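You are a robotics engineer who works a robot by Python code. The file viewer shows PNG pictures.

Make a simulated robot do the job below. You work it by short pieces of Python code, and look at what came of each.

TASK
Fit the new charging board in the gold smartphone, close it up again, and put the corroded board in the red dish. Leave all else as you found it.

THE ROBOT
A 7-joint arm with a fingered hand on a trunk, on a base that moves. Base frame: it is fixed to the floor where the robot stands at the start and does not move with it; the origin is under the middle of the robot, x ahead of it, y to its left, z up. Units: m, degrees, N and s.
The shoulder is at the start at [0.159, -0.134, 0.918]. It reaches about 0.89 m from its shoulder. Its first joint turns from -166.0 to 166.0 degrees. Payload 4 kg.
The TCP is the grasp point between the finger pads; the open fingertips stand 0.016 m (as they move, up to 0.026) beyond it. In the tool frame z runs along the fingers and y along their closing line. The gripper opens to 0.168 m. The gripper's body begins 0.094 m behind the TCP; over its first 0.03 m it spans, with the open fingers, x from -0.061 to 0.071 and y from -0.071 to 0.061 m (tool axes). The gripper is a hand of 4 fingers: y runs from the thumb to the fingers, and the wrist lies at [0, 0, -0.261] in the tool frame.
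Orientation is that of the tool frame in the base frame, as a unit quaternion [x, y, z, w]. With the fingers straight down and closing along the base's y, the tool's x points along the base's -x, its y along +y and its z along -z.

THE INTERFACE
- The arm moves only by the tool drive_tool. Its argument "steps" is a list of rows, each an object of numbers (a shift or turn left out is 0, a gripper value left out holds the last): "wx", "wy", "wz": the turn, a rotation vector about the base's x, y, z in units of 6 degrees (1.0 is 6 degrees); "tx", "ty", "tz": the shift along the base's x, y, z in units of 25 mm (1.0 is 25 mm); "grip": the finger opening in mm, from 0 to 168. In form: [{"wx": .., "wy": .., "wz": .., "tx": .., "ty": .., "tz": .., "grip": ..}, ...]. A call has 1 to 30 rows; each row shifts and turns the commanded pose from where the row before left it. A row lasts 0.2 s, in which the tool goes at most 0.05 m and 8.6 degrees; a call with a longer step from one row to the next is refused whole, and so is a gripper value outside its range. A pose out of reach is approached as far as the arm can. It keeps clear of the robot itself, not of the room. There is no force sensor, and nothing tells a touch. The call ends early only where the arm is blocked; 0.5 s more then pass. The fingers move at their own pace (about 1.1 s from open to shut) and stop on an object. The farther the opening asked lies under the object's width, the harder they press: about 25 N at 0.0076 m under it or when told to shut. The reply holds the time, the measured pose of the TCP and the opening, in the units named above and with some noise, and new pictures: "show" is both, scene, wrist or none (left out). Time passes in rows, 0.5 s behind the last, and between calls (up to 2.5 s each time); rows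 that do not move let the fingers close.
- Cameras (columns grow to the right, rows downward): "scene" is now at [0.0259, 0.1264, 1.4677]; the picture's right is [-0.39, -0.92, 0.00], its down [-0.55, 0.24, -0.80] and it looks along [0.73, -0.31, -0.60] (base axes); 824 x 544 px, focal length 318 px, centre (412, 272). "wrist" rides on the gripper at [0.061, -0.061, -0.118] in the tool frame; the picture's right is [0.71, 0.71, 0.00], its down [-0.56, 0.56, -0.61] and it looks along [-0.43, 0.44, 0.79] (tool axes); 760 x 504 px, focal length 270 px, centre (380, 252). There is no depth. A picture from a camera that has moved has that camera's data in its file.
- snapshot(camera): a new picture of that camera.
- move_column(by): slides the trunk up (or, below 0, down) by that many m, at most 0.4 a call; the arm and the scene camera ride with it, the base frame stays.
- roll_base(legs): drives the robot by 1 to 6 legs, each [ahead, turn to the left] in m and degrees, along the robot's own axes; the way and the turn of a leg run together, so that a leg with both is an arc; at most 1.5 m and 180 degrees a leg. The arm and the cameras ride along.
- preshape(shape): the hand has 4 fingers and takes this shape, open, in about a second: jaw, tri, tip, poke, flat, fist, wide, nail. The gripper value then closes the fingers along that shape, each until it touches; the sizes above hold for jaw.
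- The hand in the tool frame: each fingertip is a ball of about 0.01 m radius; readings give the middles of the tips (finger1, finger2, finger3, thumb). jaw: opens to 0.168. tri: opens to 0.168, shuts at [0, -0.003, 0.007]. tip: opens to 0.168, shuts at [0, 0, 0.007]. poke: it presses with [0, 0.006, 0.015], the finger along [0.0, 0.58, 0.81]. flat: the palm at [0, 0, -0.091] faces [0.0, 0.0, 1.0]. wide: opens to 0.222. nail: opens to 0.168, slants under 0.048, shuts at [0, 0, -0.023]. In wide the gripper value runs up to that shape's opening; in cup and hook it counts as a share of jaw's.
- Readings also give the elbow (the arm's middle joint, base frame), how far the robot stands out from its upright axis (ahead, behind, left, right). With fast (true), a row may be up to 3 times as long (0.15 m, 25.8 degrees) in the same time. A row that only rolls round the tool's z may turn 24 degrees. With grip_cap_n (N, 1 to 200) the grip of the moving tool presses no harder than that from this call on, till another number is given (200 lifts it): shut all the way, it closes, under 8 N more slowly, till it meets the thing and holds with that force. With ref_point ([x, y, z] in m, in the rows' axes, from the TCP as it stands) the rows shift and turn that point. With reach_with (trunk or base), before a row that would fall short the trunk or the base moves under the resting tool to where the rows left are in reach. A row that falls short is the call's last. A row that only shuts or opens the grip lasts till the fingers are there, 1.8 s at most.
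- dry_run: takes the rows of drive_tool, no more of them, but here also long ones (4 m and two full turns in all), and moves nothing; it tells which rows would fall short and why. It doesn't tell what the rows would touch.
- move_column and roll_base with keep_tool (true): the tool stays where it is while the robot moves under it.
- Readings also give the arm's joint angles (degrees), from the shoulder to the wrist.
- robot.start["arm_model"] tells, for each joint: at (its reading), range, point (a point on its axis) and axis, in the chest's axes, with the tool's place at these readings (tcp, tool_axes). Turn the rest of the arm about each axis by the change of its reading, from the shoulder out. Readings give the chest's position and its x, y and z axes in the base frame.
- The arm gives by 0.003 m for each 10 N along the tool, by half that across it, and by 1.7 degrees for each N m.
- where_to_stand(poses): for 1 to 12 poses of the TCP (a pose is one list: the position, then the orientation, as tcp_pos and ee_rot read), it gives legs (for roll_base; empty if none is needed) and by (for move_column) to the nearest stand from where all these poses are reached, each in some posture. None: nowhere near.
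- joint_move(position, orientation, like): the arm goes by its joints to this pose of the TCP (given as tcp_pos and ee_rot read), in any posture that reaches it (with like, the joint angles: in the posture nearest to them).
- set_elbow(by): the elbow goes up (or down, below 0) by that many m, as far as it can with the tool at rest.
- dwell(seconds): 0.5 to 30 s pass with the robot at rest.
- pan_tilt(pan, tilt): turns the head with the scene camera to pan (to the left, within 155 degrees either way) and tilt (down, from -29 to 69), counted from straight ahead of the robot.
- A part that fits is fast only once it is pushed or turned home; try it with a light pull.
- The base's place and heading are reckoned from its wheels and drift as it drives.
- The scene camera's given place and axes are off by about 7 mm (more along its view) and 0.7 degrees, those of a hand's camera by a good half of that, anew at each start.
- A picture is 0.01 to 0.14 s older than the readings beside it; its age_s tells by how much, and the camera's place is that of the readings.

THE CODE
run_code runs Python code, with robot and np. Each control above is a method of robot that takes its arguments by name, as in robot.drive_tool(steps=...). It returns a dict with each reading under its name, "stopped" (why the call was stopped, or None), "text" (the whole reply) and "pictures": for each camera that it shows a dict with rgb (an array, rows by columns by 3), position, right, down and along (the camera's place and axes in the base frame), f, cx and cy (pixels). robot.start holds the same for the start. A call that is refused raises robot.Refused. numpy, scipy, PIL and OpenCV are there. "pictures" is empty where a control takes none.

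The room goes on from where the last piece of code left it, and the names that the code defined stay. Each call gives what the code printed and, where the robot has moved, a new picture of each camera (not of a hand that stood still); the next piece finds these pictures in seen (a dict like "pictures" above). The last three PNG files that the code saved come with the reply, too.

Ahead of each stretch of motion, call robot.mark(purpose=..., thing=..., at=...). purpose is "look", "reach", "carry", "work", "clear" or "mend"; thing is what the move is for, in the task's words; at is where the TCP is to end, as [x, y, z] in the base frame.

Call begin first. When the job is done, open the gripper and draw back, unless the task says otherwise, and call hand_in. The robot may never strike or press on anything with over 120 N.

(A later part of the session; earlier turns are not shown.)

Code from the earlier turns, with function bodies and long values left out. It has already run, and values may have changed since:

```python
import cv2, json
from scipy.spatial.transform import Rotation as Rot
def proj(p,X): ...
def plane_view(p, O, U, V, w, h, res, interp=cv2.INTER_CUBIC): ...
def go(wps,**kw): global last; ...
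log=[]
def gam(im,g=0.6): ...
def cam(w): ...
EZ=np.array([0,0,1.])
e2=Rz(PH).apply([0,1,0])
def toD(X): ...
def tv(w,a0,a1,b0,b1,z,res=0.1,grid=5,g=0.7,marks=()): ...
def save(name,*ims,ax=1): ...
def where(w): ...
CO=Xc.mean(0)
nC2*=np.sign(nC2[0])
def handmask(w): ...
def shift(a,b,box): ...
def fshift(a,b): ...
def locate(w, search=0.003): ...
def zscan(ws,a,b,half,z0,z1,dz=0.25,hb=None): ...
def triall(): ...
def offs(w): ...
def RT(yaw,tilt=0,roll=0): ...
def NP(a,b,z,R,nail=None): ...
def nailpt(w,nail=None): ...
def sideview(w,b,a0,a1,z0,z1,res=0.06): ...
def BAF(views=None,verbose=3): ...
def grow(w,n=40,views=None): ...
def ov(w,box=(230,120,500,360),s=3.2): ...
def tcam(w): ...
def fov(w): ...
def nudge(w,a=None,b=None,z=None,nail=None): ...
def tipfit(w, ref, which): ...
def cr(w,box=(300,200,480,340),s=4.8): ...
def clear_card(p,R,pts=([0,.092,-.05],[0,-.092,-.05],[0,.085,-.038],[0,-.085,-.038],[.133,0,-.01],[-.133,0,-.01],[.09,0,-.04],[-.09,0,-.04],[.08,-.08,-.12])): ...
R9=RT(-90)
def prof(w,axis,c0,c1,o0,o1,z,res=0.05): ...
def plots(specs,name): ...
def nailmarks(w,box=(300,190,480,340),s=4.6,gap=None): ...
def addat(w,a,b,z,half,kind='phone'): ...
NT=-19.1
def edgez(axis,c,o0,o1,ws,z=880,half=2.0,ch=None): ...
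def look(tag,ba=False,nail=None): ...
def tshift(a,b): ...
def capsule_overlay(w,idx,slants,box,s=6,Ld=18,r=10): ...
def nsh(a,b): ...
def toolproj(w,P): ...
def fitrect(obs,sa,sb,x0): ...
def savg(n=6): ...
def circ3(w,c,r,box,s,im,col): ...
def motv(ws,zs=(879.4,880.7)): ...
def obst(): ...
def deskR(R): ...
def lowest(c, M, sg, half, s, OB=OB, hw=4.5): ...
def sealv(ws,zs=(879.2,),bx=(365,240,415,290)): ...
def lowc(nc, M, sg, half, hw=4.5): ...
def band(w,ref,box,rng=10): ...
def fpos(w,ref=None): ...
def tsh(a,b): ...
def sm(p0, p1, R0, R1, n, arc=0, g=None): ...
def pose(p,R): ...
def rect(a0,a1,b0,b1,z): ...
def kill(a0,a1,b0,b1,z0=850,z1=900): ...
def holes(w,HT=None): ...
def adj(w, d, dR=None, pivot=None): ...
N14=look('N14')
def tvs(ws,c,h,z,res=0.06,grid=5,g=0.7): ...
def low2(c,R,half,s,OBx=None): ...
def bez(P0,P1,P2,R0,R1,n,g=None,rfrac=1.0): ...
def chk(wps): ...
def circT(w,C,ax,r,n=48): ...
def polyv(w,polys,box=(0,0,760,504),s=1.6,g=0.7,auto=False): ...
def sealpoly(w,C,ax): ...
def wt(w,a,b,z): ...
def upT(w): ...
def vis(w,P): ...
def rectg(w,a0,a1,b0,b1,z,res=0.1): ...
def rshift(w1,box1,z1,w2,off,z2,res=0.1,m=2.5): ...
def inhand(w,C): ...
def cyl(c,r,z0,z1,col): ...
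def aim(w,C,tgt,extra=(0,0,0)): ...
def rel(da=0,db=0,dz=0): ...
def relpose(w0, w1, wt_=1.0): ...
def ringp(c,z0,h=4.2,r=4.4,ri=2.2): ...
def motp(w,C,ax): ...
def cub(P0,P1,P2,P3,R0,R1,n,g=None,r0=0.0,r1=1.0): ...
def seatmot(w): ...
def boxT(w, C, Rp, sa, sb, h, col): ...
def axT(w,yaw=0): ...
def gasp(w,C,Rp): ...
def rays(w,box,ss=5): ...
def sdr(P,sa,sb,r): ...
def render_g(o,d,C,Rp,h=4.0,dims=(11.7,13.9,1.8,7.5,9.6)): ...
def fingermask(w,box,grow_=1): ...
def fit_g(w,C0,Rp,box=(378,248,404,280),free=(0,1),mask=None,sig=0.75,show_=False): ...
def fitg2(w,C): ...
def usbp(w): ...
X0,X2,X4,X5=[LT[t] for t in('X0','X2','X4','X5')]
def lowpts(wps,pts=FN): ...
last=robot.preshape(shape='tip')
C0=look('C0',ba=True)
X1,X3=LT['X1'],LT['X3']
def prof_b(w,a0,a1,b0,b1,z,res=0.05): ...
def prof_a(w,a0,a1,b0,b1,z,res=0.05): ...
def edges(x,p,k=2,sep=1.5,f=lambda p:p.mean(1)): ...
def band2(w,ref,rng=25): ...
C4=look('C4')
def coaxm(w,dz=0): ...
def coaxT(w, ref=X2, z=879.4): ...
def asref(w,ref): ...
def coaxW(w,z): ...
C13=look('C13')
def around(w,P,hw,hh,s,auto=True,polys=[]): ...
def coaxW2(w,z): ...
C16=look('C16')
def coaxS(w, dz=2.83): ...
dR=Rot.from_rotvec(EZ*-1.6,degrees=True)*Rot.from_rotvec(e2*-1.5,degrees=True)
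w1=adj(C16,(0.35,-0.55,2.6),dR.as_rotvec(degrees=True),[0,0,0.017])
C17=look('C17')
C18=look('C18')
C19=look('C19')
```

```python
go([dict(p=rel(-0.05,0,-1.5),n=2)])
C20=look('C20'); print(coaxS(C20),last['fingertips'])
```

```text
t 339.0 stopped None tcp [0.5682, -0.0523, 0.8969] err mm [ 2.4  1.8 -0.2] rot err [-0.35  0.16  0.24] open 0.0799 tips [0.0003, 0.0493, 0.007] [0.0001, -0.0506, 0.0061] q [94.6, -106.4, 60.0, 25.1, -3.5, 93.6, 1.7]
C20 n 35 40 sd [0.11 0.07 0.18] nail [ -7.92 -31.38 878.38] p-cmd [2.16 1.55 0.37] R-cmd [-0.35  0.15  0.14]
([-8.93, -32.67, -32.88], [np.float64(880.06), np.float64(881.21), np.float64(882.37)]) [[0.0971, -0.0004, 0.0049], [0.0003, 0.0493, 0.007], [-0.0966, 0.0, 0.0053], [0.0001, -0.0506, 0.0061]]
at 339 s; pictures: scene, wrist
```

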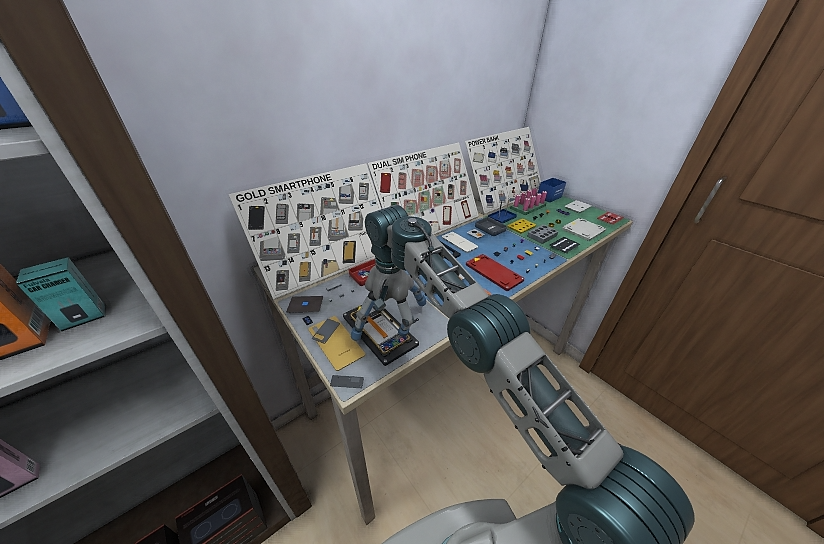

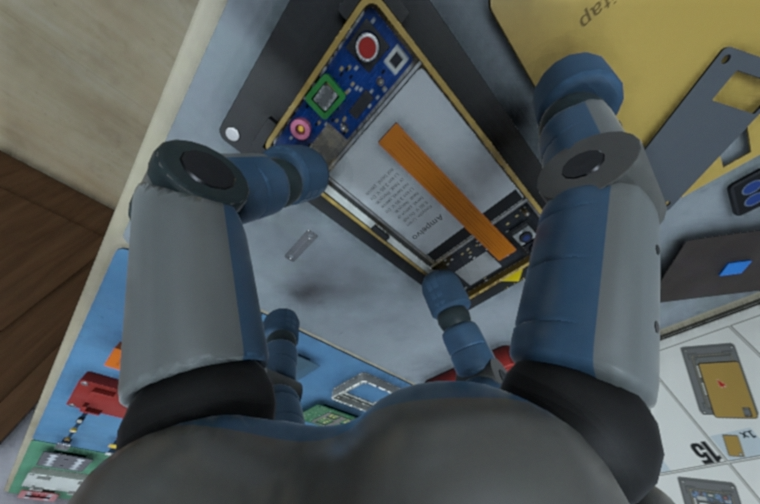

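```python
go([dict(p=rel(0,0,-2.3),n=2),dict(n=1)])
C21=look('C21'); print(coaxS(C21),last['fingertips'],coaxW2(C21,881.15),coaxW2(C21,879.4))
save('/tmp/a.png',*[tv(w,-64,48,-41,-25,879.4,0.11,5) for w in(C20,C21,X2)])
```

```text
t 340.1 stopped None tcp [0.5676, -0.053, 0.8953] err mm [1.8 1.1 0.5] rot err [-0.33 -0.01  0.24] open 0.0802 tips [0.0003, 0.0493, 0.007] [0.0001, -0.0506, 0.0061] q [94.8, -106.5, 60.3, 24.8, -4.1, 93.6, 2.2]
C21 n 34 41 sd [0.12 0.07 0.19] nail [ -7.92 -31.26 877.73] p-cmd [2.07 1.68 2.02] R-cmd [-0.36 -0.01  0.12]
([-8.8, -32.55, -32.88], [np.float64(879.27), np.float64(880.56), np.float64(881.86)]) [[0.0971, -0.0004, 0.0049], [0.0003, 0.0493, 0.007], [-0.0966, 0.0, 0.0053], [0.0001, -0.0506, 0.0061]] [-9.07, -32.65, -32.3] [-8.22, -33.52, -33.12]
at 342 s; pictures: scene, wrist, a.png
```

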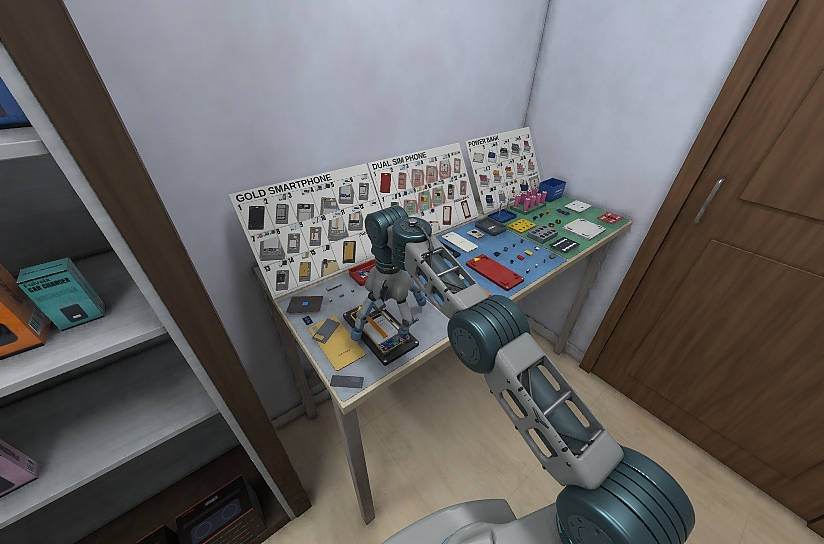

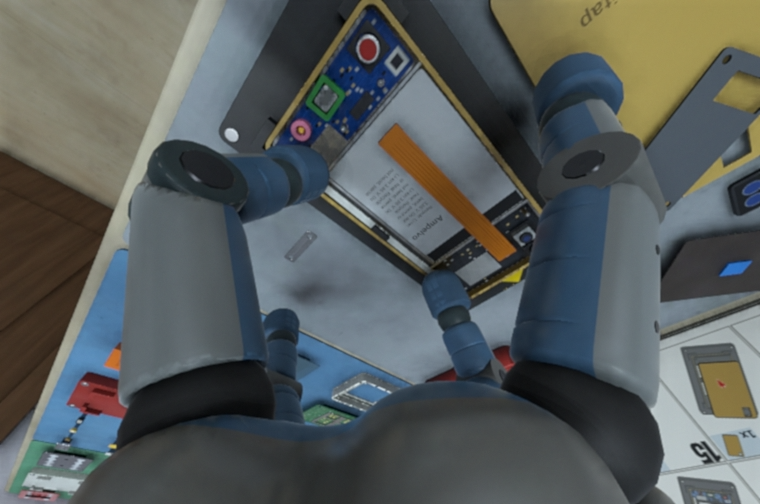

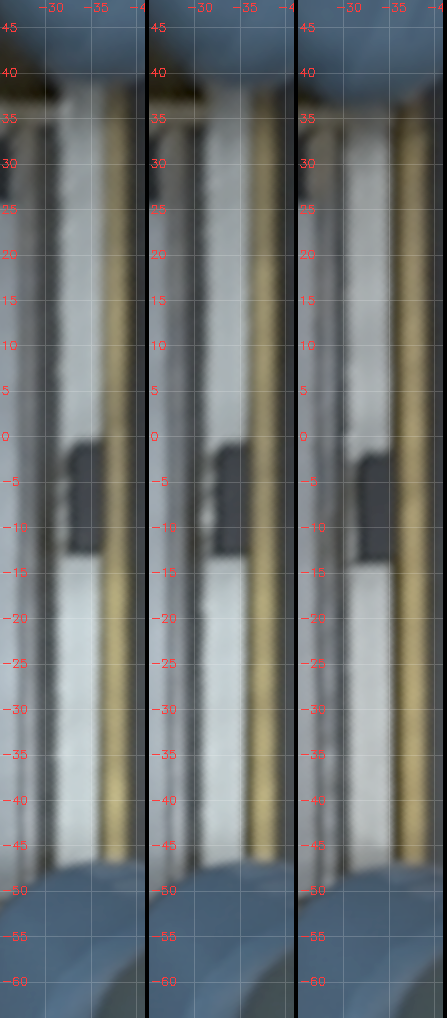

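```python
go([dict(p=rel(0,0,-2.5),n=2),dict(n=1)])
C22=look('C22'); print(coaxS(C22))
go([dict(p=rel(0,0,4.8),n=2),dict(n=1)])
C23=look('C23'); print(coaxS(C23))
```

```text
t 344.9 stopped None tcp [0.5674, -0.053, 0.8951] err mm [1.6 1.1 2.8] rot err [-0.24 -0.08  0.24] open 0.0805 tips [0.0003, 0.0493, 0.007] [0.0002, -0.049, 0.006] q [94.9, -106.6, 60.4, 24.5, -4.5, 93.6, 2.6]
C22 n 35 41 sd [0.12 0.07 0.19] nail [ -8.21 -31.24 877.64] p-cmd [1.79 1.64 4.43] R-cmd [-0.4   0.01  0.12]
([-8.75, -32.58, -32.92], [np.float64(879.2), np.float64(880.47), np.float64(881.74)])
t 347.0 stopped None tcp [0.5678, -0.053, 0.8951] err mm [ 2.   1.1 -2. ] rot err [-0.33 -0.01  0.24] open 0.0804 tips [0.0003, 0.0493, 0.007] [-0.0001, -0.0501, 0.0061] q [94.8, -106.6, 60.2, 24.9, -4.2, 93.5, 2.3]
C23 n 34 41 sd [0.11 0.07 0.18] nail [ -7.91 -31.25 877.69] p-cmd [ 2.08  1.68 -0.33] R-cmd [-0.35  0.01  0.13]
([-8.72, -32.7, -32.92], [np.float64(879.24), np.float64(880.52), np.float64(881.8)])
at 348 s; pictures: scene, wrist
```

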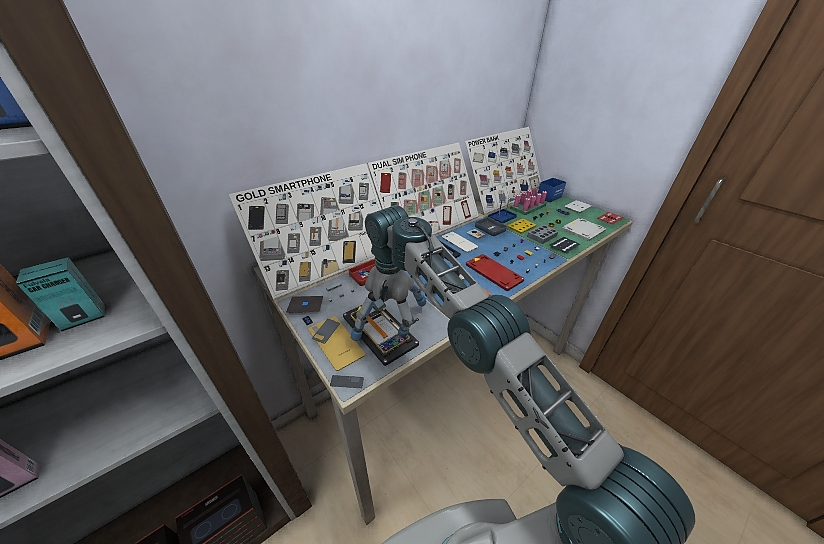

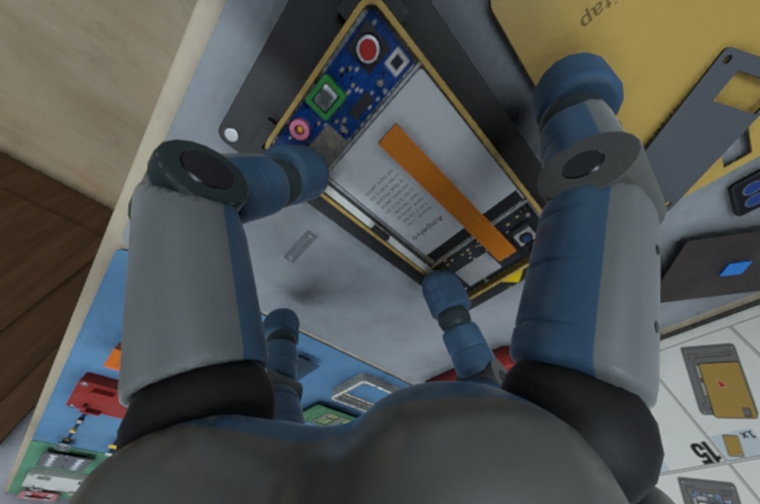

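```python
go([dict(n=3)],grip_cap_n=2)
go([dict(g=85,n=1),dict(n=1)])
C24=look('C24'); print(coaxW2(C24,879.4),coaxW2(X1,879.4))
save('/tmp/a.png',*[tv(w,-64,48,-41,-25,879.4,0.11,5) for w in(C23,C24,X1)])
```

```text
t 348.7 stopped None tcp [0.5678, -0.053, 0.8951] err mm [ 2.   1.1 -2. ] rot err [-0.35  0.16  0.24] open 0.0804 tips [0.0003, 0.0493, 0.007] [-0.0001, -0.0501, 0.0061] q [94.7, -106.4, 60.2, 24.9, -4.1, 93.5, 2.3]
t 349.9 stopped None tcp [0.5678, -0.0529, 0.8949] err mm [ 2.   1.2 -2.2] rot err [-0.33 -0.01  0.24] open 0.0865 tips [-0.0001, 0.0528, 0.0056] [-0.0007, -0.0519, 0.0074] q [94.7, -106.5, 60.1, 25.1, -4.0, 93.5, 2.1]
C24 n 32 40 sd [0.12 0.07 0.2 ] nail [ -7.82 -31.19 877.56] p-cmd [ 2.2   1.79 -0.45] R-cmd [-0.42  0.14  0.15]
[-8.68, -32.62, -32.6] [-9.12, -32.73, -32.9]
at 351 s; pictures: scene, wrist, a.png
```

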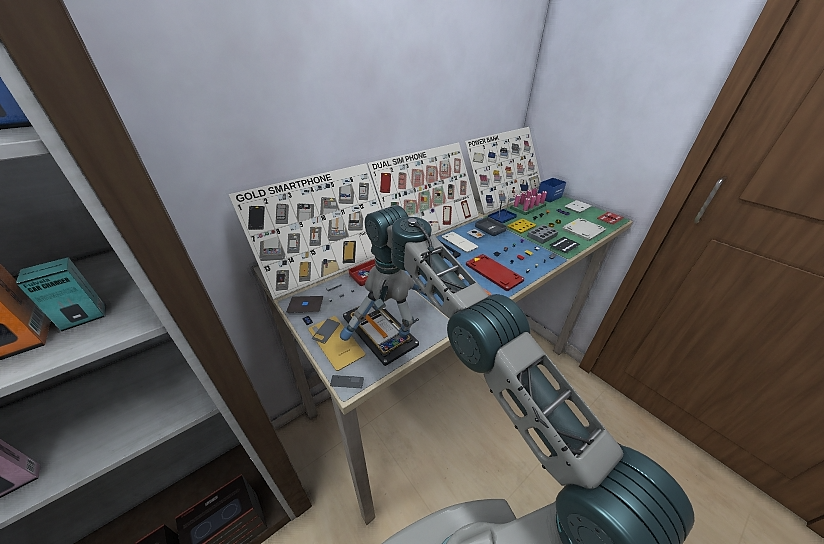

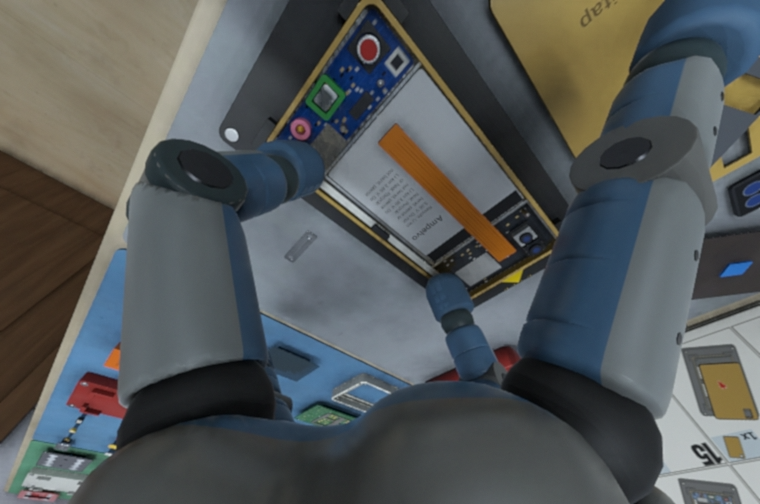

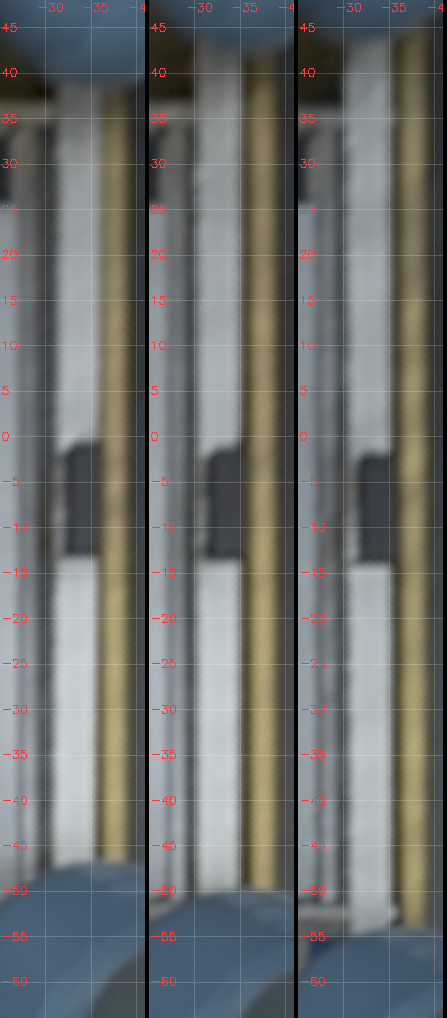

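```python
def poseto(w,a,b,z,R,nail):
    # command that brings the nail point to (a,b,z) with the true orientation R, given the offsets seen in w
    Rc=(w['R']*w['cR'].inv()).inv()*R
    return dict(p=NP(a,b,z,R,nail)-offs(w),R=Rc)
robot.mark(purpose='work',thing='white coax cable',at=[float(x) for x in NP(-9.5,-30.3,878.6,R9,NT)])
w1=poseto(C24,-9.5,-30.3,883.5,R9,NT)
go([dict(p=rel(0,0.2,4),n=1),dict(w1,n=1),dict(g=74,n=1),dict(n=1)],grip_cap_n=30)
C25=look('C25'); print(coaxW2(C25,879.4),last['fingertips'])
```

```text
t 353.2 stopped None tcp [0.5664, -0.0531, 0.9017] err mm [ 2.   0.6 -1.4] rot err [-0.02 -0.46 -0.02] open 0.0727 tips [0.0001, 0.0467, 0.0065] [-0.0002, -0.0461, 0.0072] q [93.1, -106.0, 59.1, 25.9, 4.4, 94.4, -6.2]
C25 n 44 48 sd [0.1  0.08 0.17] nail [ -9.39 -30.77 882.61] p-cmd [ 2.27  1.24 -1.35] R-cmd [-0.06 -0.33 -0.09]
[-8.7, -32.75, -32.67] [[0.1236, 0.0005, -0.0134], [0.0001, 0.0467, 0.0065], [-0.1244, 0.0006, -0.0129], [-0.0002, -0.0461, 0.0072]]
at 353 s; pictures: scene, wrist
```

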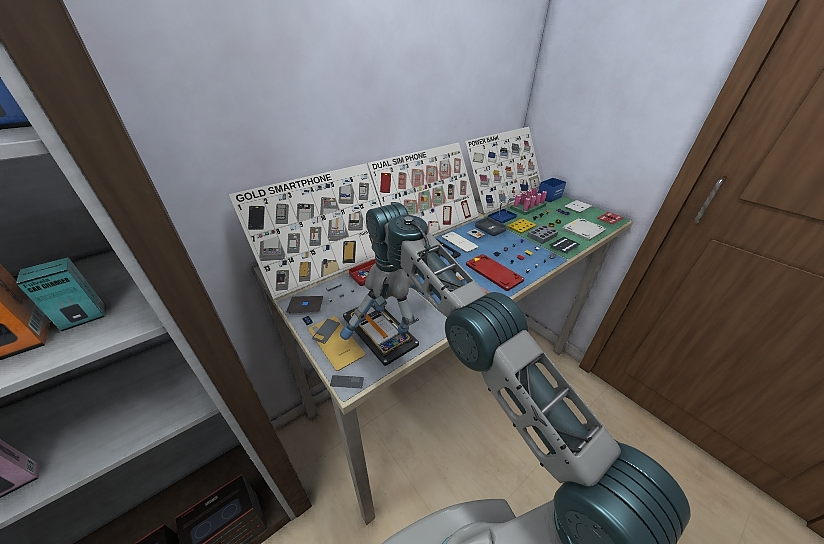

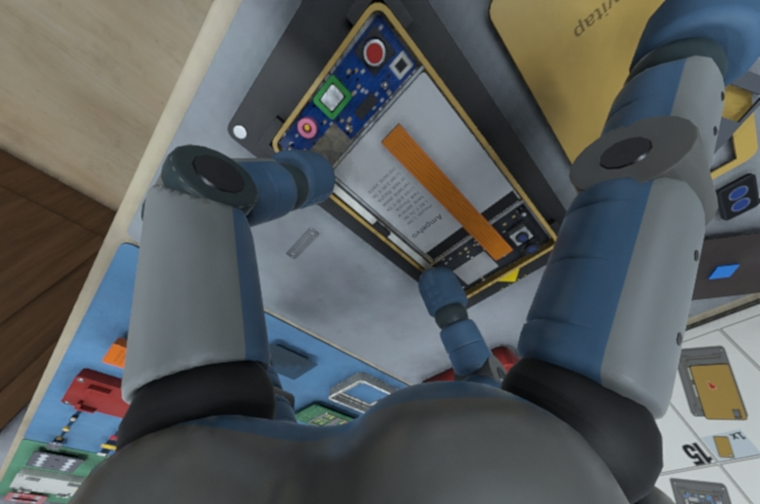

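```python
go([dict(p=rel(0,0.7,-1),n=1),dict(p=rel(0,0.7,-5),n=2),dict(p=rel(0,0.7,-9.5),n=2),dict(n=1)])
C26=look('C26'); print(coaxW2(C26,879.4),last['fingertips'])
save('/tmp/a.png',*[tv(w,-64,48,-41,-25,879.4,0.11,5) for w in(C25,C26,X1)])
```

```text
t 354.8 stopped None tcp [0.5658, -0.0521, 0.8963] err mm [1.6 0.9 2.7] rot err [ 0.03 -0.2  -0.02] open 0.074 tips [-0.0008, 0.0463, 0.0064] [0.0, -0.046, 0.006] q [93.2, -106.1, 59.3, 26.4, 4.4, 93.9, -6.1]
C26 n 35 43 sd [0.13 0.07 0.21] nail [ -9.76 -30.18 878.1 ] p-cmd [1.99 1.05 3.65] R-cmd [-0.07 -0.2  -0.08]
[-8.7, -32.72, -32.5] [[0.1236, 0.0005, -0.0134], [-0.0008, 0.0463, 0.0064], [-0.1244, 0.0006, -0.0129], [0.0, -0.046, 0.006]]
at 355 s; pictures: scene, wrist, a.png
```

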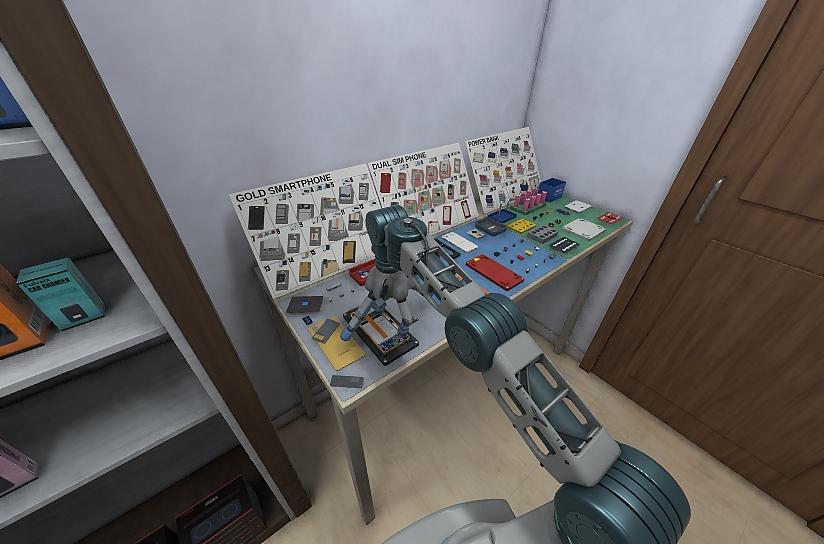

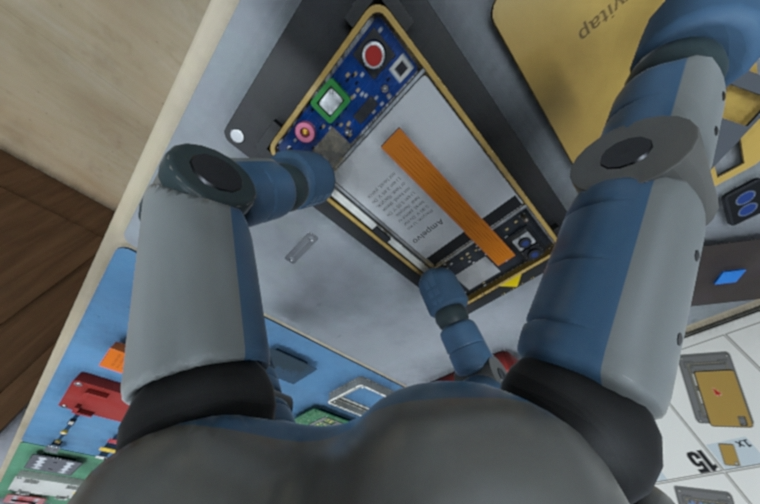

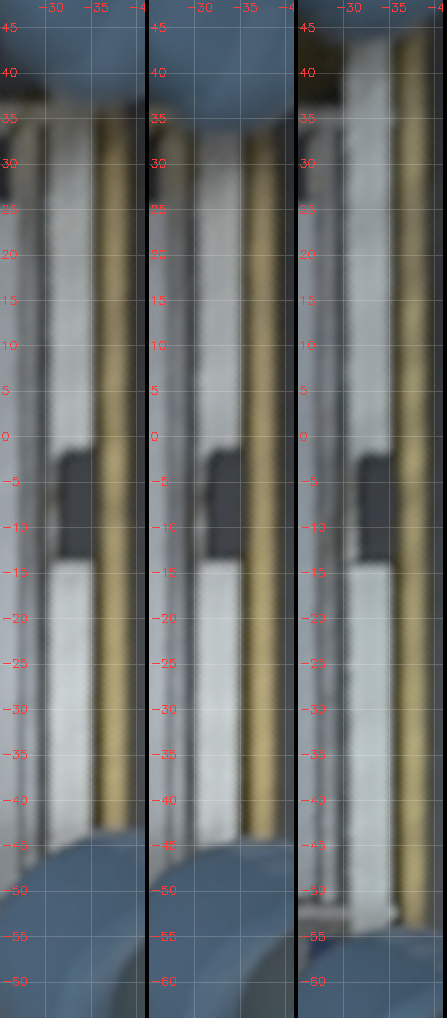

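```python
robot.mark(purpose='work',thing='white coax cable',at=[float(x) for x in NP(-8.2,-30.3,879,R9,NT)])
go([dict(p=rel(0,0,8),n=2),dict(p=rel(1.2,0,8),g=89,n=1),dict(n=2),dict(p=rel(1.2,0,2.6),n=2),dict(n=1)])
C27=look('C27'); print(coaxW2(C27,879.4))
go([dict(g=77,n=1),dict(n=3)],grip_cap_n=1)
C28=look('C28'); print(coaxW2(C28,879.4),last['fingertips'])
```

```text
t 356.8 stopped None tcp [0.5675, -0.0508, 0.8954] err mm [ 2.1  1.9 -0.8] rot err [-0.17  0.1  -0.11] open 0.0893 tips [0.0003, 0.0543, 0.007] [0.0001, -0.0542, 0.0066] q [92.7, -105.7, 59.4, 26.5, 4.7, 93.9, -6.2]
C27 n 35 39 sd [0.09 0.07 0.15] nail [ -8.36 -29.42 876.84] p-cmd [ 2.06  1.85 -0.21] R-cmd [-0.15  0.02 -0.08]
[-8.72, -32.83, -32.62]
t 357.8 stopped None tcp [0.5674, -0.0508, 0.8952] err mm [ 2.   1.9 -1. ] rot err [-0.17  0.1  -0.11] open 0.0797 tips [-0.0005, 0.0496, 0.0075] [0.0, -0.0492, 0.0056] q [92.7, -105.8, 59.4, 26.5, 4.7, 93.9, -6.3]
C28 n 33 37 sd [0.1  0.08 0.16] nail [ -8.35 -29.33 876.93] p-cmd [ 2.04  1.95 -0.12] R-cmd [-0.15  0.   -0.08]
[-8.68, -32.75, -32.7] [[0.1221, 0.0002, -0.0108], [-0.0005, 0.0496, 0.0075], [-0.1207, 0.0002, -0.0102], [0.0, -0.0492, 0.0056]]
at 358 s; pictures: scene, wrist
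```

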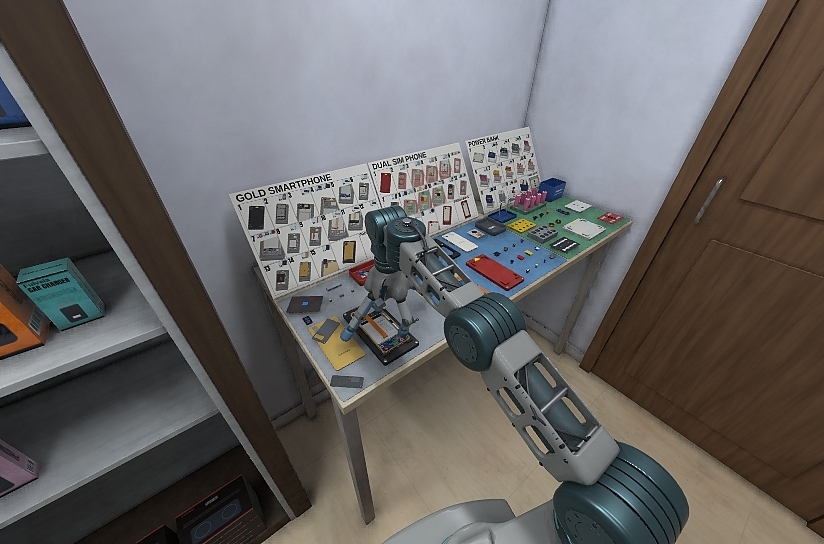

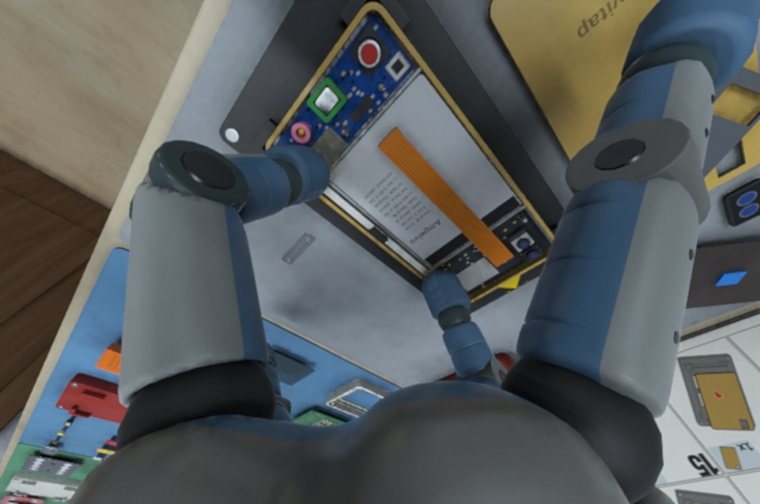

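```python
go([dict(p=rel(0,0,2.3),n=2),dict(n=1)])
C29=look('C29'); print(coaxW2(C29,879.4),last['fingertips'],last['opening'])
for box in[(372,222,394,245),(345,262,375,285),(300,80,350,130)]: print(shift(C28,C29,box))
```

```text
t 358.8 stopped None tcp [0.5683, -0.0514, 0.8975] err mm [ 2.9  1.3 -1. ] rot err [-0.17  0.1  -0.11] open 0.0781 tips [0.0003, 0.0481, 0.0073] [0.0007, -0.0479, 0.005] q [92.5, -105.6, 59.2, 26.5, 4.7, 94.1, -6.2]
C29 n 35 41 sd [0.09 0.08 0.17] nail [ -8.29 -29.38 879.24] p-cmd [ 2.11  1.9  -0.11] R-cmd [-0.11  0.01 -0.09]
[-8.65, -32.77, -32.67] [[0.1221, 0.0002, -0.0108], [0.0003, 0.0481, 0.0073], [-0.1207, 0.0002, -0.0102], [0.0007, -0.0479, 0.005]] 0.0781
(array([ 0.06, -2.29]), 0.98)
(array([ 0.61, -1.04]), 0.84)
(array([ 0.82, -1.16]), 0.94)
at 359 s; pictures: scene, wrist
```

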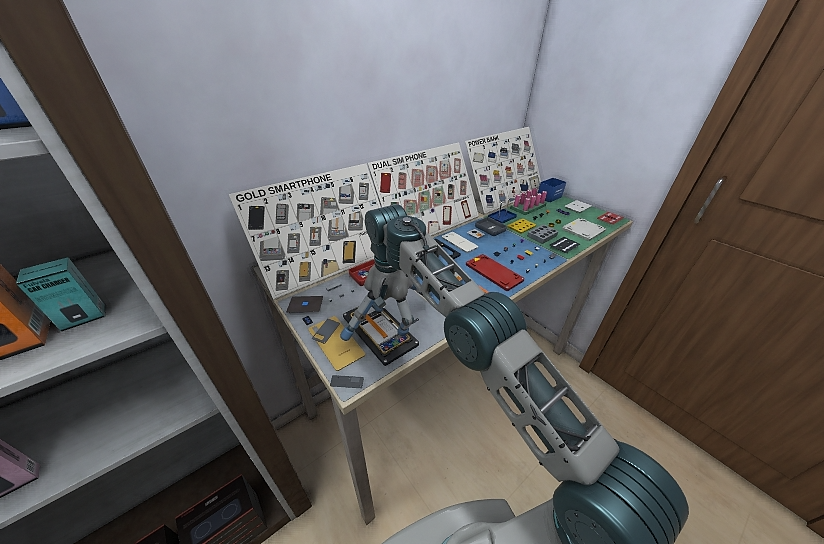

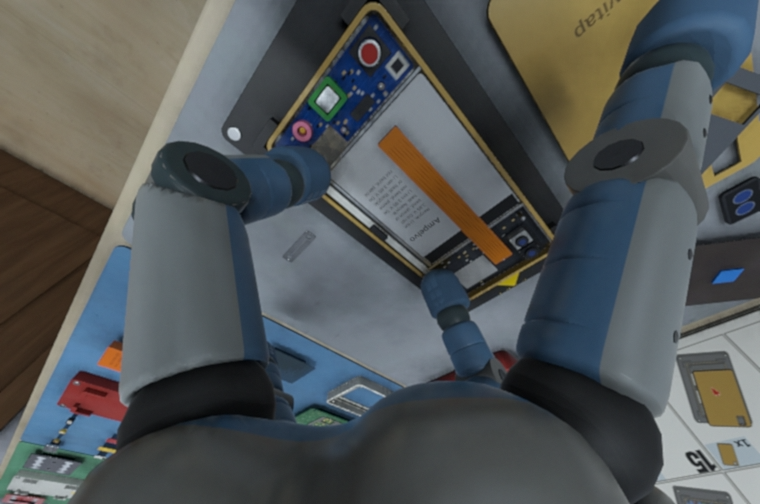

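```python
def tipsh(w,ref):
    out=[]
    for box,P in(((262,150,296,198),(0,-62,-8)),((432,300,472,340),(0,62,-8))):
        d,cc=band(w,ref,box,12); P=np.array(P,float)
        J=np.array([toolproj(ref,[P+e])[0]-toolproj(ref,[P])[0] for e in([0,1,0],[0,0,1])]).T
        out+=list(np.linalg.solve(J,d))+[cc]
    return np.round(out,2)
for w in(X2,X3,C4,C16,C23,C24,C26,C27,C28,C29): print(w['tag'],round(w['opening']*1e3,1),tipsh(w,X2))
save('/tmp/a.png',*[polyv(w,[],(240,135,345,225),4.5) for w in(X2,C28,C29)])
save('/tmp/b.png',*[polyv(w,[],(400,250,505,340),4.5) for w in(X2,C28,C29)])
```

```text
X2 81.1 [ 0. -0.  1.  0. -0.  1.]
X3 80.5 [ 0.21  0.11  0.98 -0.04  0.11  0.87]
C4 81.1 [ 0.28 -0.16  0.91  0.07 -0.02  0.86]
C16 79.9 [ 0.2   0.2   0.97 -0.2   0.27  0.99]
C23 80.4 [ 0.13  0.08  0.98 -0.29  0.15  0.92]
C24 86.5 [-1.47  0.54  0.94  2.68 -0.22  0.87]
C26 74.0 [ 2.98  0.46  0.93 -2.59  0.11  0.94]
C27 89.3 [-2.76  0.45  0.94  3.55  0.29  0.9 ]
C28 79.7 [ 0.36  0.15  0.97 -0.08  0.44  0.98]
C29 78.1 [ 0.92  0.45  0.97 -1.1   0.34  0.97]
at 359 s; pictures: a.png, b.png
```

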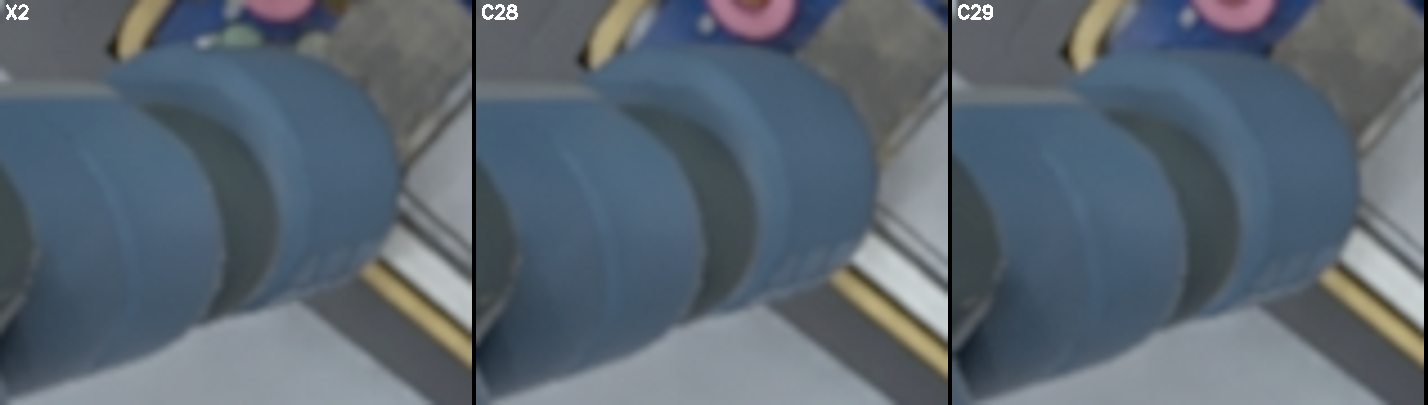

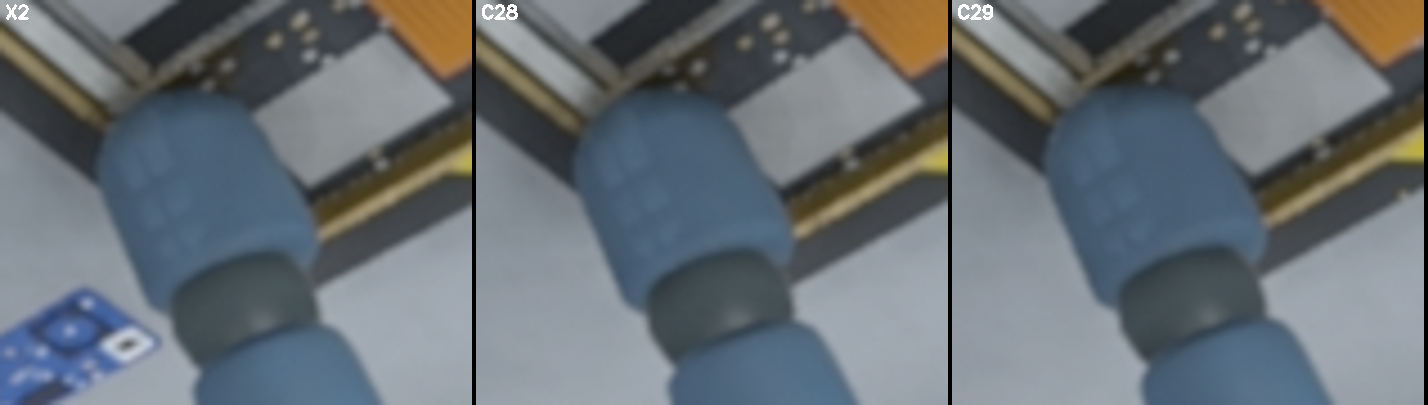

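```python
LT={w['tag']:w for w in log}
def rshift2(w1,box1,z,w2,res=0.1,m=2.0):
    a0,a1,b0,b1=box1; k=int(3/res)
    T_=rectg(w1,a0-3,a1+3,b0-3,b1+3,z,res)[k:-k,k:-k]; I_=rectg(w2,a0-m-3,a1+m+3,b0-m-3,b1+m+3,z,res)[k:-k,k:-k]
    S=cv2.matchTemplate(I_,T_,cv2.TM_CCOEFF_NORMED); _,mx,_,l=cv2.minMaxLoc(S); x,y=l; dx=dy=0
    if 0<x<S.shape[1]-1: dx=(S[y,x-1]-S[y,x+1])/(2*(S[y,x-1]+S[y,x+1]-2*S[y,x]))
    if 0<y<S.shape[0]-1: dy=(S[y-1,x]-S[y+1,x])/(2*(S[y-1,x]+S[y+1,x]-2*S[y,x]))
    return (round(float(m-(y+dy)*res),2),round(float(m-(x+dx)*res),2),round(float(mx),2))
print('new board')
for t in('N14','Ga0','C0','C2','C5','C8','C12','C13','C16','C19','C24','C29'):
    print(t,rshift2(LT['C0'],(-76,-62,8,18),875.6,LT[t]),rshift2(LT['C0'],(-31,0,-26,-3),878.7,LT[t]))
print('old board')
for t in('G12','F0','F1','F3','F4','F6','X0','X1','X2','X3','X5','Y7','M6','M24','O0'):
    print(t,rshift2(LT['X0'],(-70,-56,8,18),875.6,LT[t]),rshift2(LT['C0'],(-31,0,-26,-3),878.7,LT[t]))
```

```text
new board
N14 (-0.28, 0.33, 0.65) (0.16, 1.94, 0.09)
Ga0 (0.22, 0.58, 0.57) (-2.0, -2.0, 0.08)
C0 (0.0, 0.0, 1.0) (0.0, 0.0, 1.0)
C2 (-0.13, 0.03, 0.81) (-0.05, -0.23, 0.97)
C5 (0.07, 0.42, 0.72) (0.34, 0.24, 0.5)
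C8 (0.05, 0.42, 0.7) (0.36, 0.17, 0.5)
C12 (0.13, 0.34, 0.71) (0.35, 0.19, 0.5)
C13 (0.25, 0.32, 0.72) (0.44, 0.13, 0.46)
C16 (0.05, 0.38, 0.71) (0.32, 0.15, 0.49)
C19 (0.26, 0.39, 0.7) (0.46, 0.28, 0.48)
C24 (0.67, 0.48, 0.7) (0.42, 0.22, 0.48)
C29 (0.52, 0.55, 0.73) (0.38, 0.18, 0.49)
old board
G12 (-1.52, 2.0, 0.51) (-0.17, -0.18, 0.1)
F0 (0.39, 0.2, 0.6) (0.56, 0.12, 0.5)
F1 (0.15, -0.07, 0.5) (0.55, 0.21, 0.52)
F3 (0.4, -0.33, 0.43) (0.56, 0.22, 0.49)
F4 (0.14, -0.08, 0.74) (0.55, 0.14, 0.48)
F6 (0.04, -0.16, 0.85) (0.51, 0.11, 0.51)
X0 (0.0, -0.0, 1.0) (0.52, 0.27, 0.5)
X1 (-0.02, 0.02, 0.99) (0.52, 0.21, 0.5)
X2 (-0.03, 0.05, 0.99) (0.54, 0.23, 0.51)
X3 (-0.02, 0.03, 0.99) (0.52, 0.13, 0.5)
X5 (-0.05, 0.01, 0.97) (0.5, 0.14, 0.95)
Y7 (0.82, 0.76, 0.83) (0.78, 2.0, 0.35)
M6 (0.83, 0.78, 0.68) (2.0, -2.0, 0.11)
M24 (0.79, 1.25, 0.45) (2.0, -2.0, 0.24)
O0 (-0.23, -0.19, 0.3) (-0.07, 1.85, 0.49)
at 359 s; pictures: none, as the robot has not moved
```

```python
print([w['tag'] for w in log[:30]])
print(np.round(toD(CO)),nC2)
up=np.cross(nC2,e2); up*=np.sign(up[2]); print(up)
def cardv(w,b0,b1,h0,h1,res=0.4):
    O=CO+e2*((b1-toD(CO)[1])/1e3); O=O+up*((0.861-O[2])/up[2])+up*h1/1e3
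    c=cam(w) if 'R' in w else w
    return gam(plane_view(c,O,-e2,-up,(b1-b0)/1e3,(h1-h0)/1e3,res/1e3),0.9)
best=[]
for w in log:
    if 'R' not in w: continue
    c=cam(w); sc=[]
    for b,h in((120,200),(0,200),(-120,200),(120,120),(0,120),(-120,120)):
        O=CO+e2*((b-toD(CO)[1])/1e3); O=O+up*((0.861-O[2])/up[2])+up*h/1e3; d=O-c['position']; uv=proj(c,[O])[0]
        sc.append(int(d@c['along']>0 and 0<uv[0]<760 and 0<uv[1]<504)*round(float(np.linalg.norm(d)),2))
    if any(sc): best.append((w['tag'],sc))
print([b for b in best if any(0<x<0.3 for x in b[1])])
s=savg(10); save('/tmp/a.png',cardv(s,-200,190,0,300,0.35))
```

```text
['start', 'card1', 'card2', 'mat1', 'lens_hover_b', 'lens_hover2', 'lens_d1', 'lens_d', 'lens_d', 'lens_d', 'lens_d', 'lens_grip', 'lens_grip2', 'lens_grip3', 'lens_up', 'lens_up2', 'lens_low', 'lens_low1', 'lens_edge', 'lens_set', 'lens_left', 'back_hover', 'back_low', 'back_grip', 'back_low2', 'back_grip2', 'back_lift', 'back_low3', 'back_grip3', 'back_lift2']
[325.  24. 949.] [ 0.8367  0.2158 -0.5034]
[0.4867 0.1286 0.864 ]
[('card1', [0.34, 0.25, 0.2, 0.0, 0.24, 0.19]), ('card2', [0.24, 0.24, 0.29, 0.19, 0.19, 0.26]), ('mat1', [0.0, 0.0, 0.0, 0.32, 0.27, 0.0]), ('lens_left', [0.0, 0.0, 0.0, 0.27, 0.33, 0.41]), ('sheet_left', [0.0, 0.0, 0.0, 0.0, 0.25, 0.0]), ('O5', [0.0, 0.0, 0.0, 0.33, 0.26, 0.24]), ('O6', [0.0, 0.0, 0.0, 0.33, 0.26, 0.24])]
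at 359 s; pictures: a.png
```

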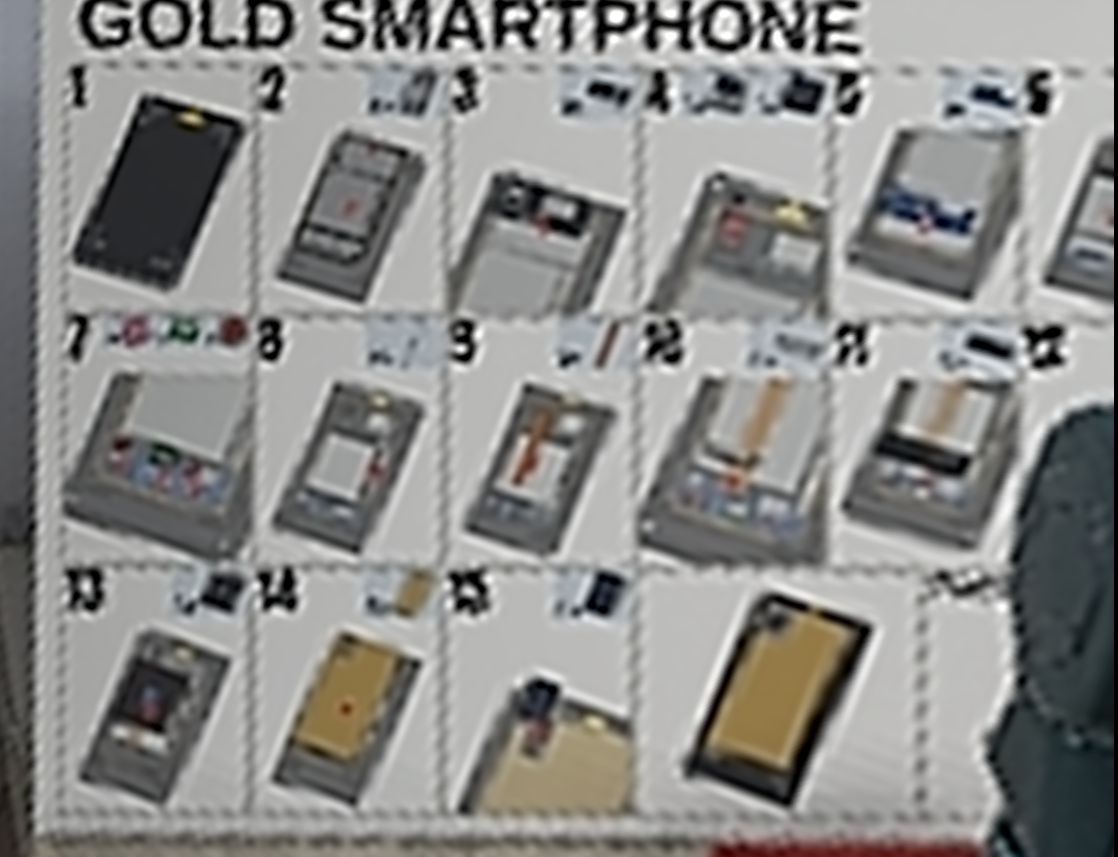

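```python
save('/tmp/a.png',cardv(LT['card1'],-260,40,80,290,0.25))
save('/tmp/b.png',cardv(LT['card2'],-60,190,0,290,0.25))
```

```text
at 359 s; pictures: a.png, b.png
```

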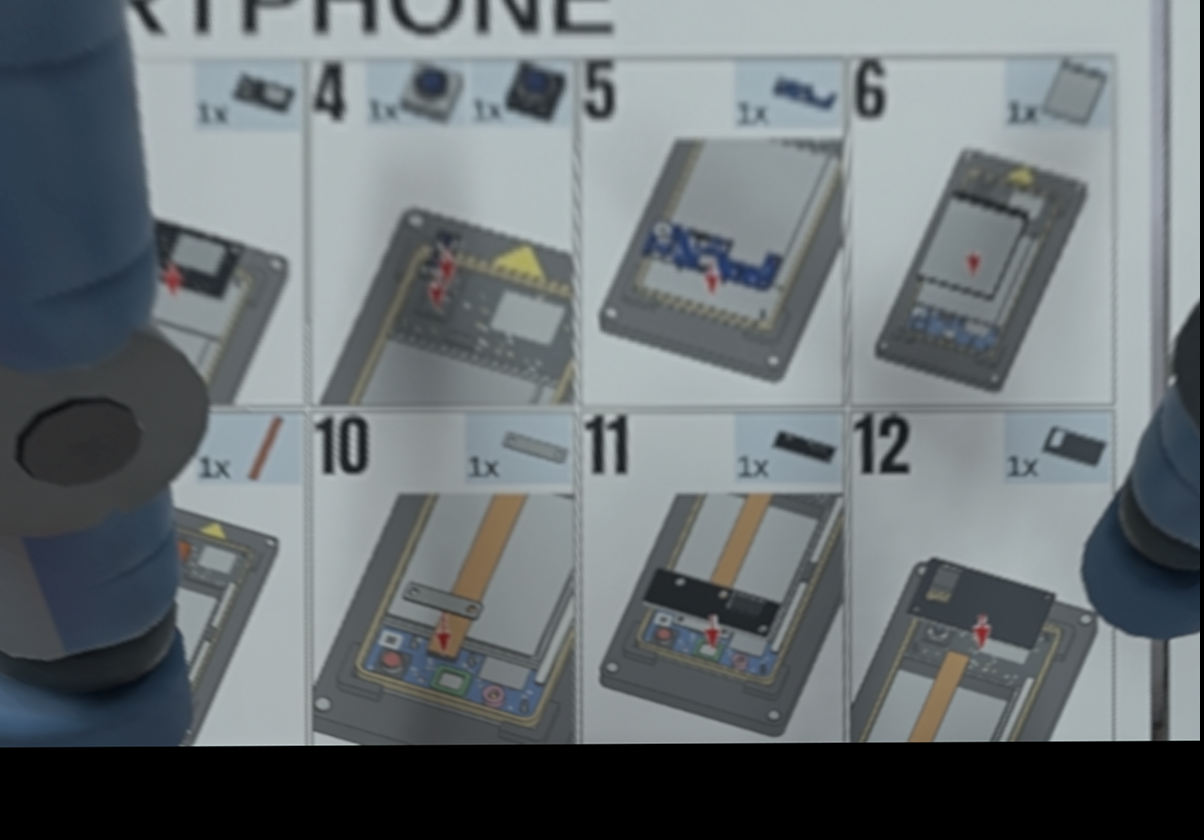

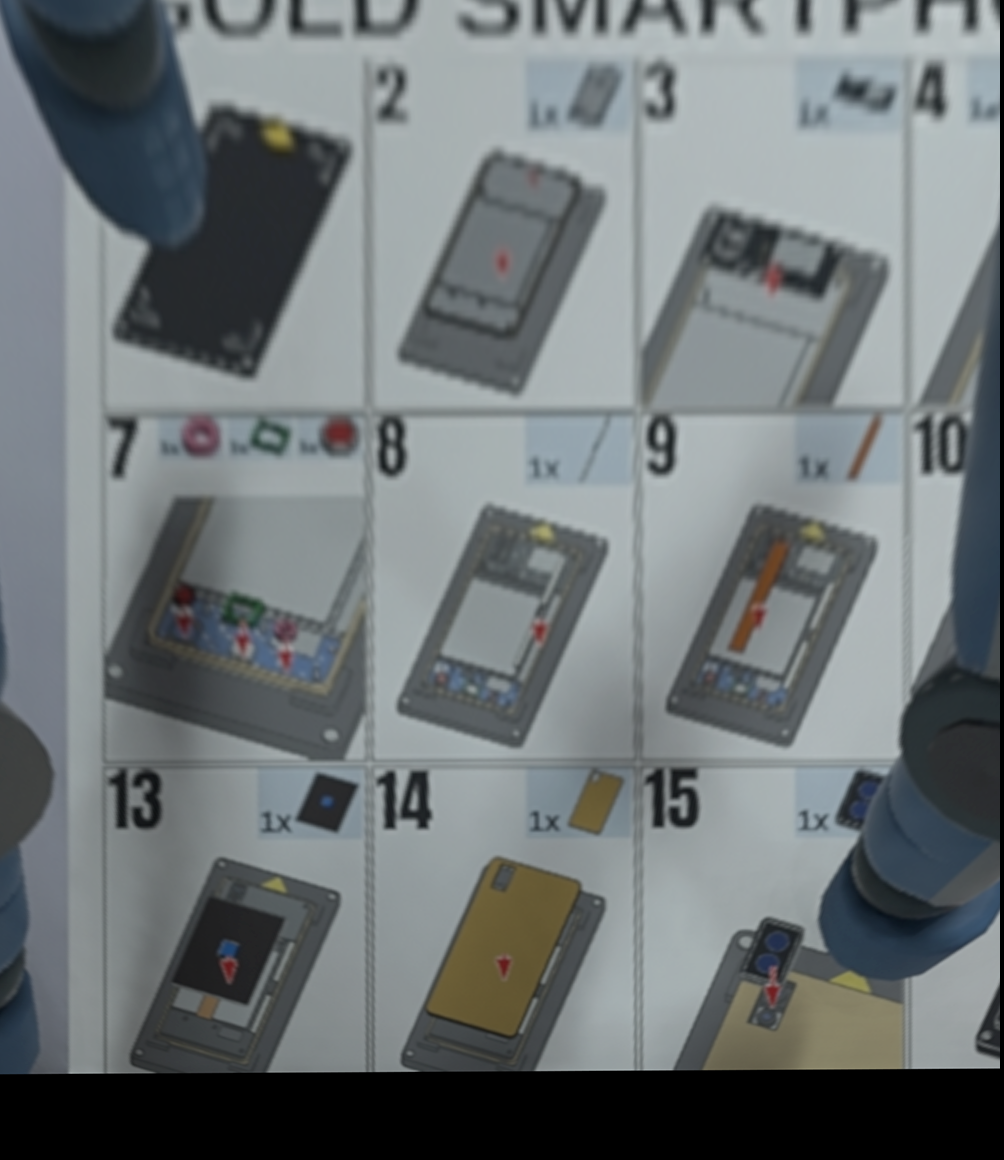

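```python
F0,F1,F3,F4,F5,F6=[LT[t] for t in('F0','F1','F3','F4','F5','F6')]
og=lambda p:p[:,0]-p[:,2]
def flexb(w,a0,a1,z): return [float(e[0]) for e in edges(*prof_b(w,a0,a1,-1.5,17,z),sep=8,f=og)]
def flexa(w,a0,a1,z): return float(edges(*prof_a(w,a0,a1,4,11,z),k=1,f=og)[0][0])
print('seat')
for w in(F0,F1,F3): print(w['tag'],flexb(w,-42,-30,879.4),flexb(w,14,24,879.4),flexa(w,40,52,879.4),flexa(w,-68,-56,879.4))
print('parked')
for w in(F5,F6,X0,X2,C0,C13,C29): print(w['tag'],np.round(toD(cam(w)['position'])),flexb(w,-24,-12,881.5),flexb(w,34,44,880),flexa(w,56,68,879.5),flexa(w,-50,-38,882))
for w in(N14,LT['N5'],LT['O4']): print(w['tag'],np.round(toD(cam(w)['position'])),flexb(w,-24,-12,881.5),flexb(w,34,44,880),flexa(w,56,68,879.5),flexa(w,-50,-38,882))
save('/tmp/a.png',*[tv(w,-68,68,-3,19,z,0.14,5) for w,z in((F0,879.4),(F3,879.4),(F5,881),(F6,881),(C29,881),(C0,881))])
```

```text
seat
F0 [1.8, 13.45] [2.0, 13.5] 45.9 -61.5
F1 [1.8, 13.4] [1.95, 13.55] 46.25 -56.45
F3 [1.75, 13.45] [2.05, 13.6] 40.4 -56.35
parked
F5 [ -46.   67. 1014.] [1.85, 13.75] [1.8, 14.4] 57.35 -44.2
F6 [ -46.   67. 1013.] [2.55, 14.2] [2.4, 14.8] 62.9 -38.25
X0 [ -69.   29. 1020.] [2.2, 13.85] [2.15, 14.4] 63.1 -43.55
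X2 [ -69.   28. 1010.] [2.25, 13.9] [2.2, 14.5] 63.1 -43.55
C0 [ -48.   44. 1040.] [2.15, 13.75] [2.05, 14.3] 62.95 -43.7
C13 [ -70.   29. 1018.] [2.15, 13.8] [2.05, 14.3] 63.0 -43.55
C29 [ -69.   29. 1013.] [2.2, 13.9] [2.1, 14.35] 63.05 -43.65
N14 [-132.  -73. 1046.] [1.35, 12.8] [0.85, 13.65] 60.45 -44.6
N5 [-132.  -69. 1023.] [1.25, 12.75] [5.55, 13.55] 65.15 -44.7
O4 [-132.  -67. 1029.] [1.2, 12.7] [-1.15, 13.9] 59.05 -44.95
at 359 s; pictures: a.png
```

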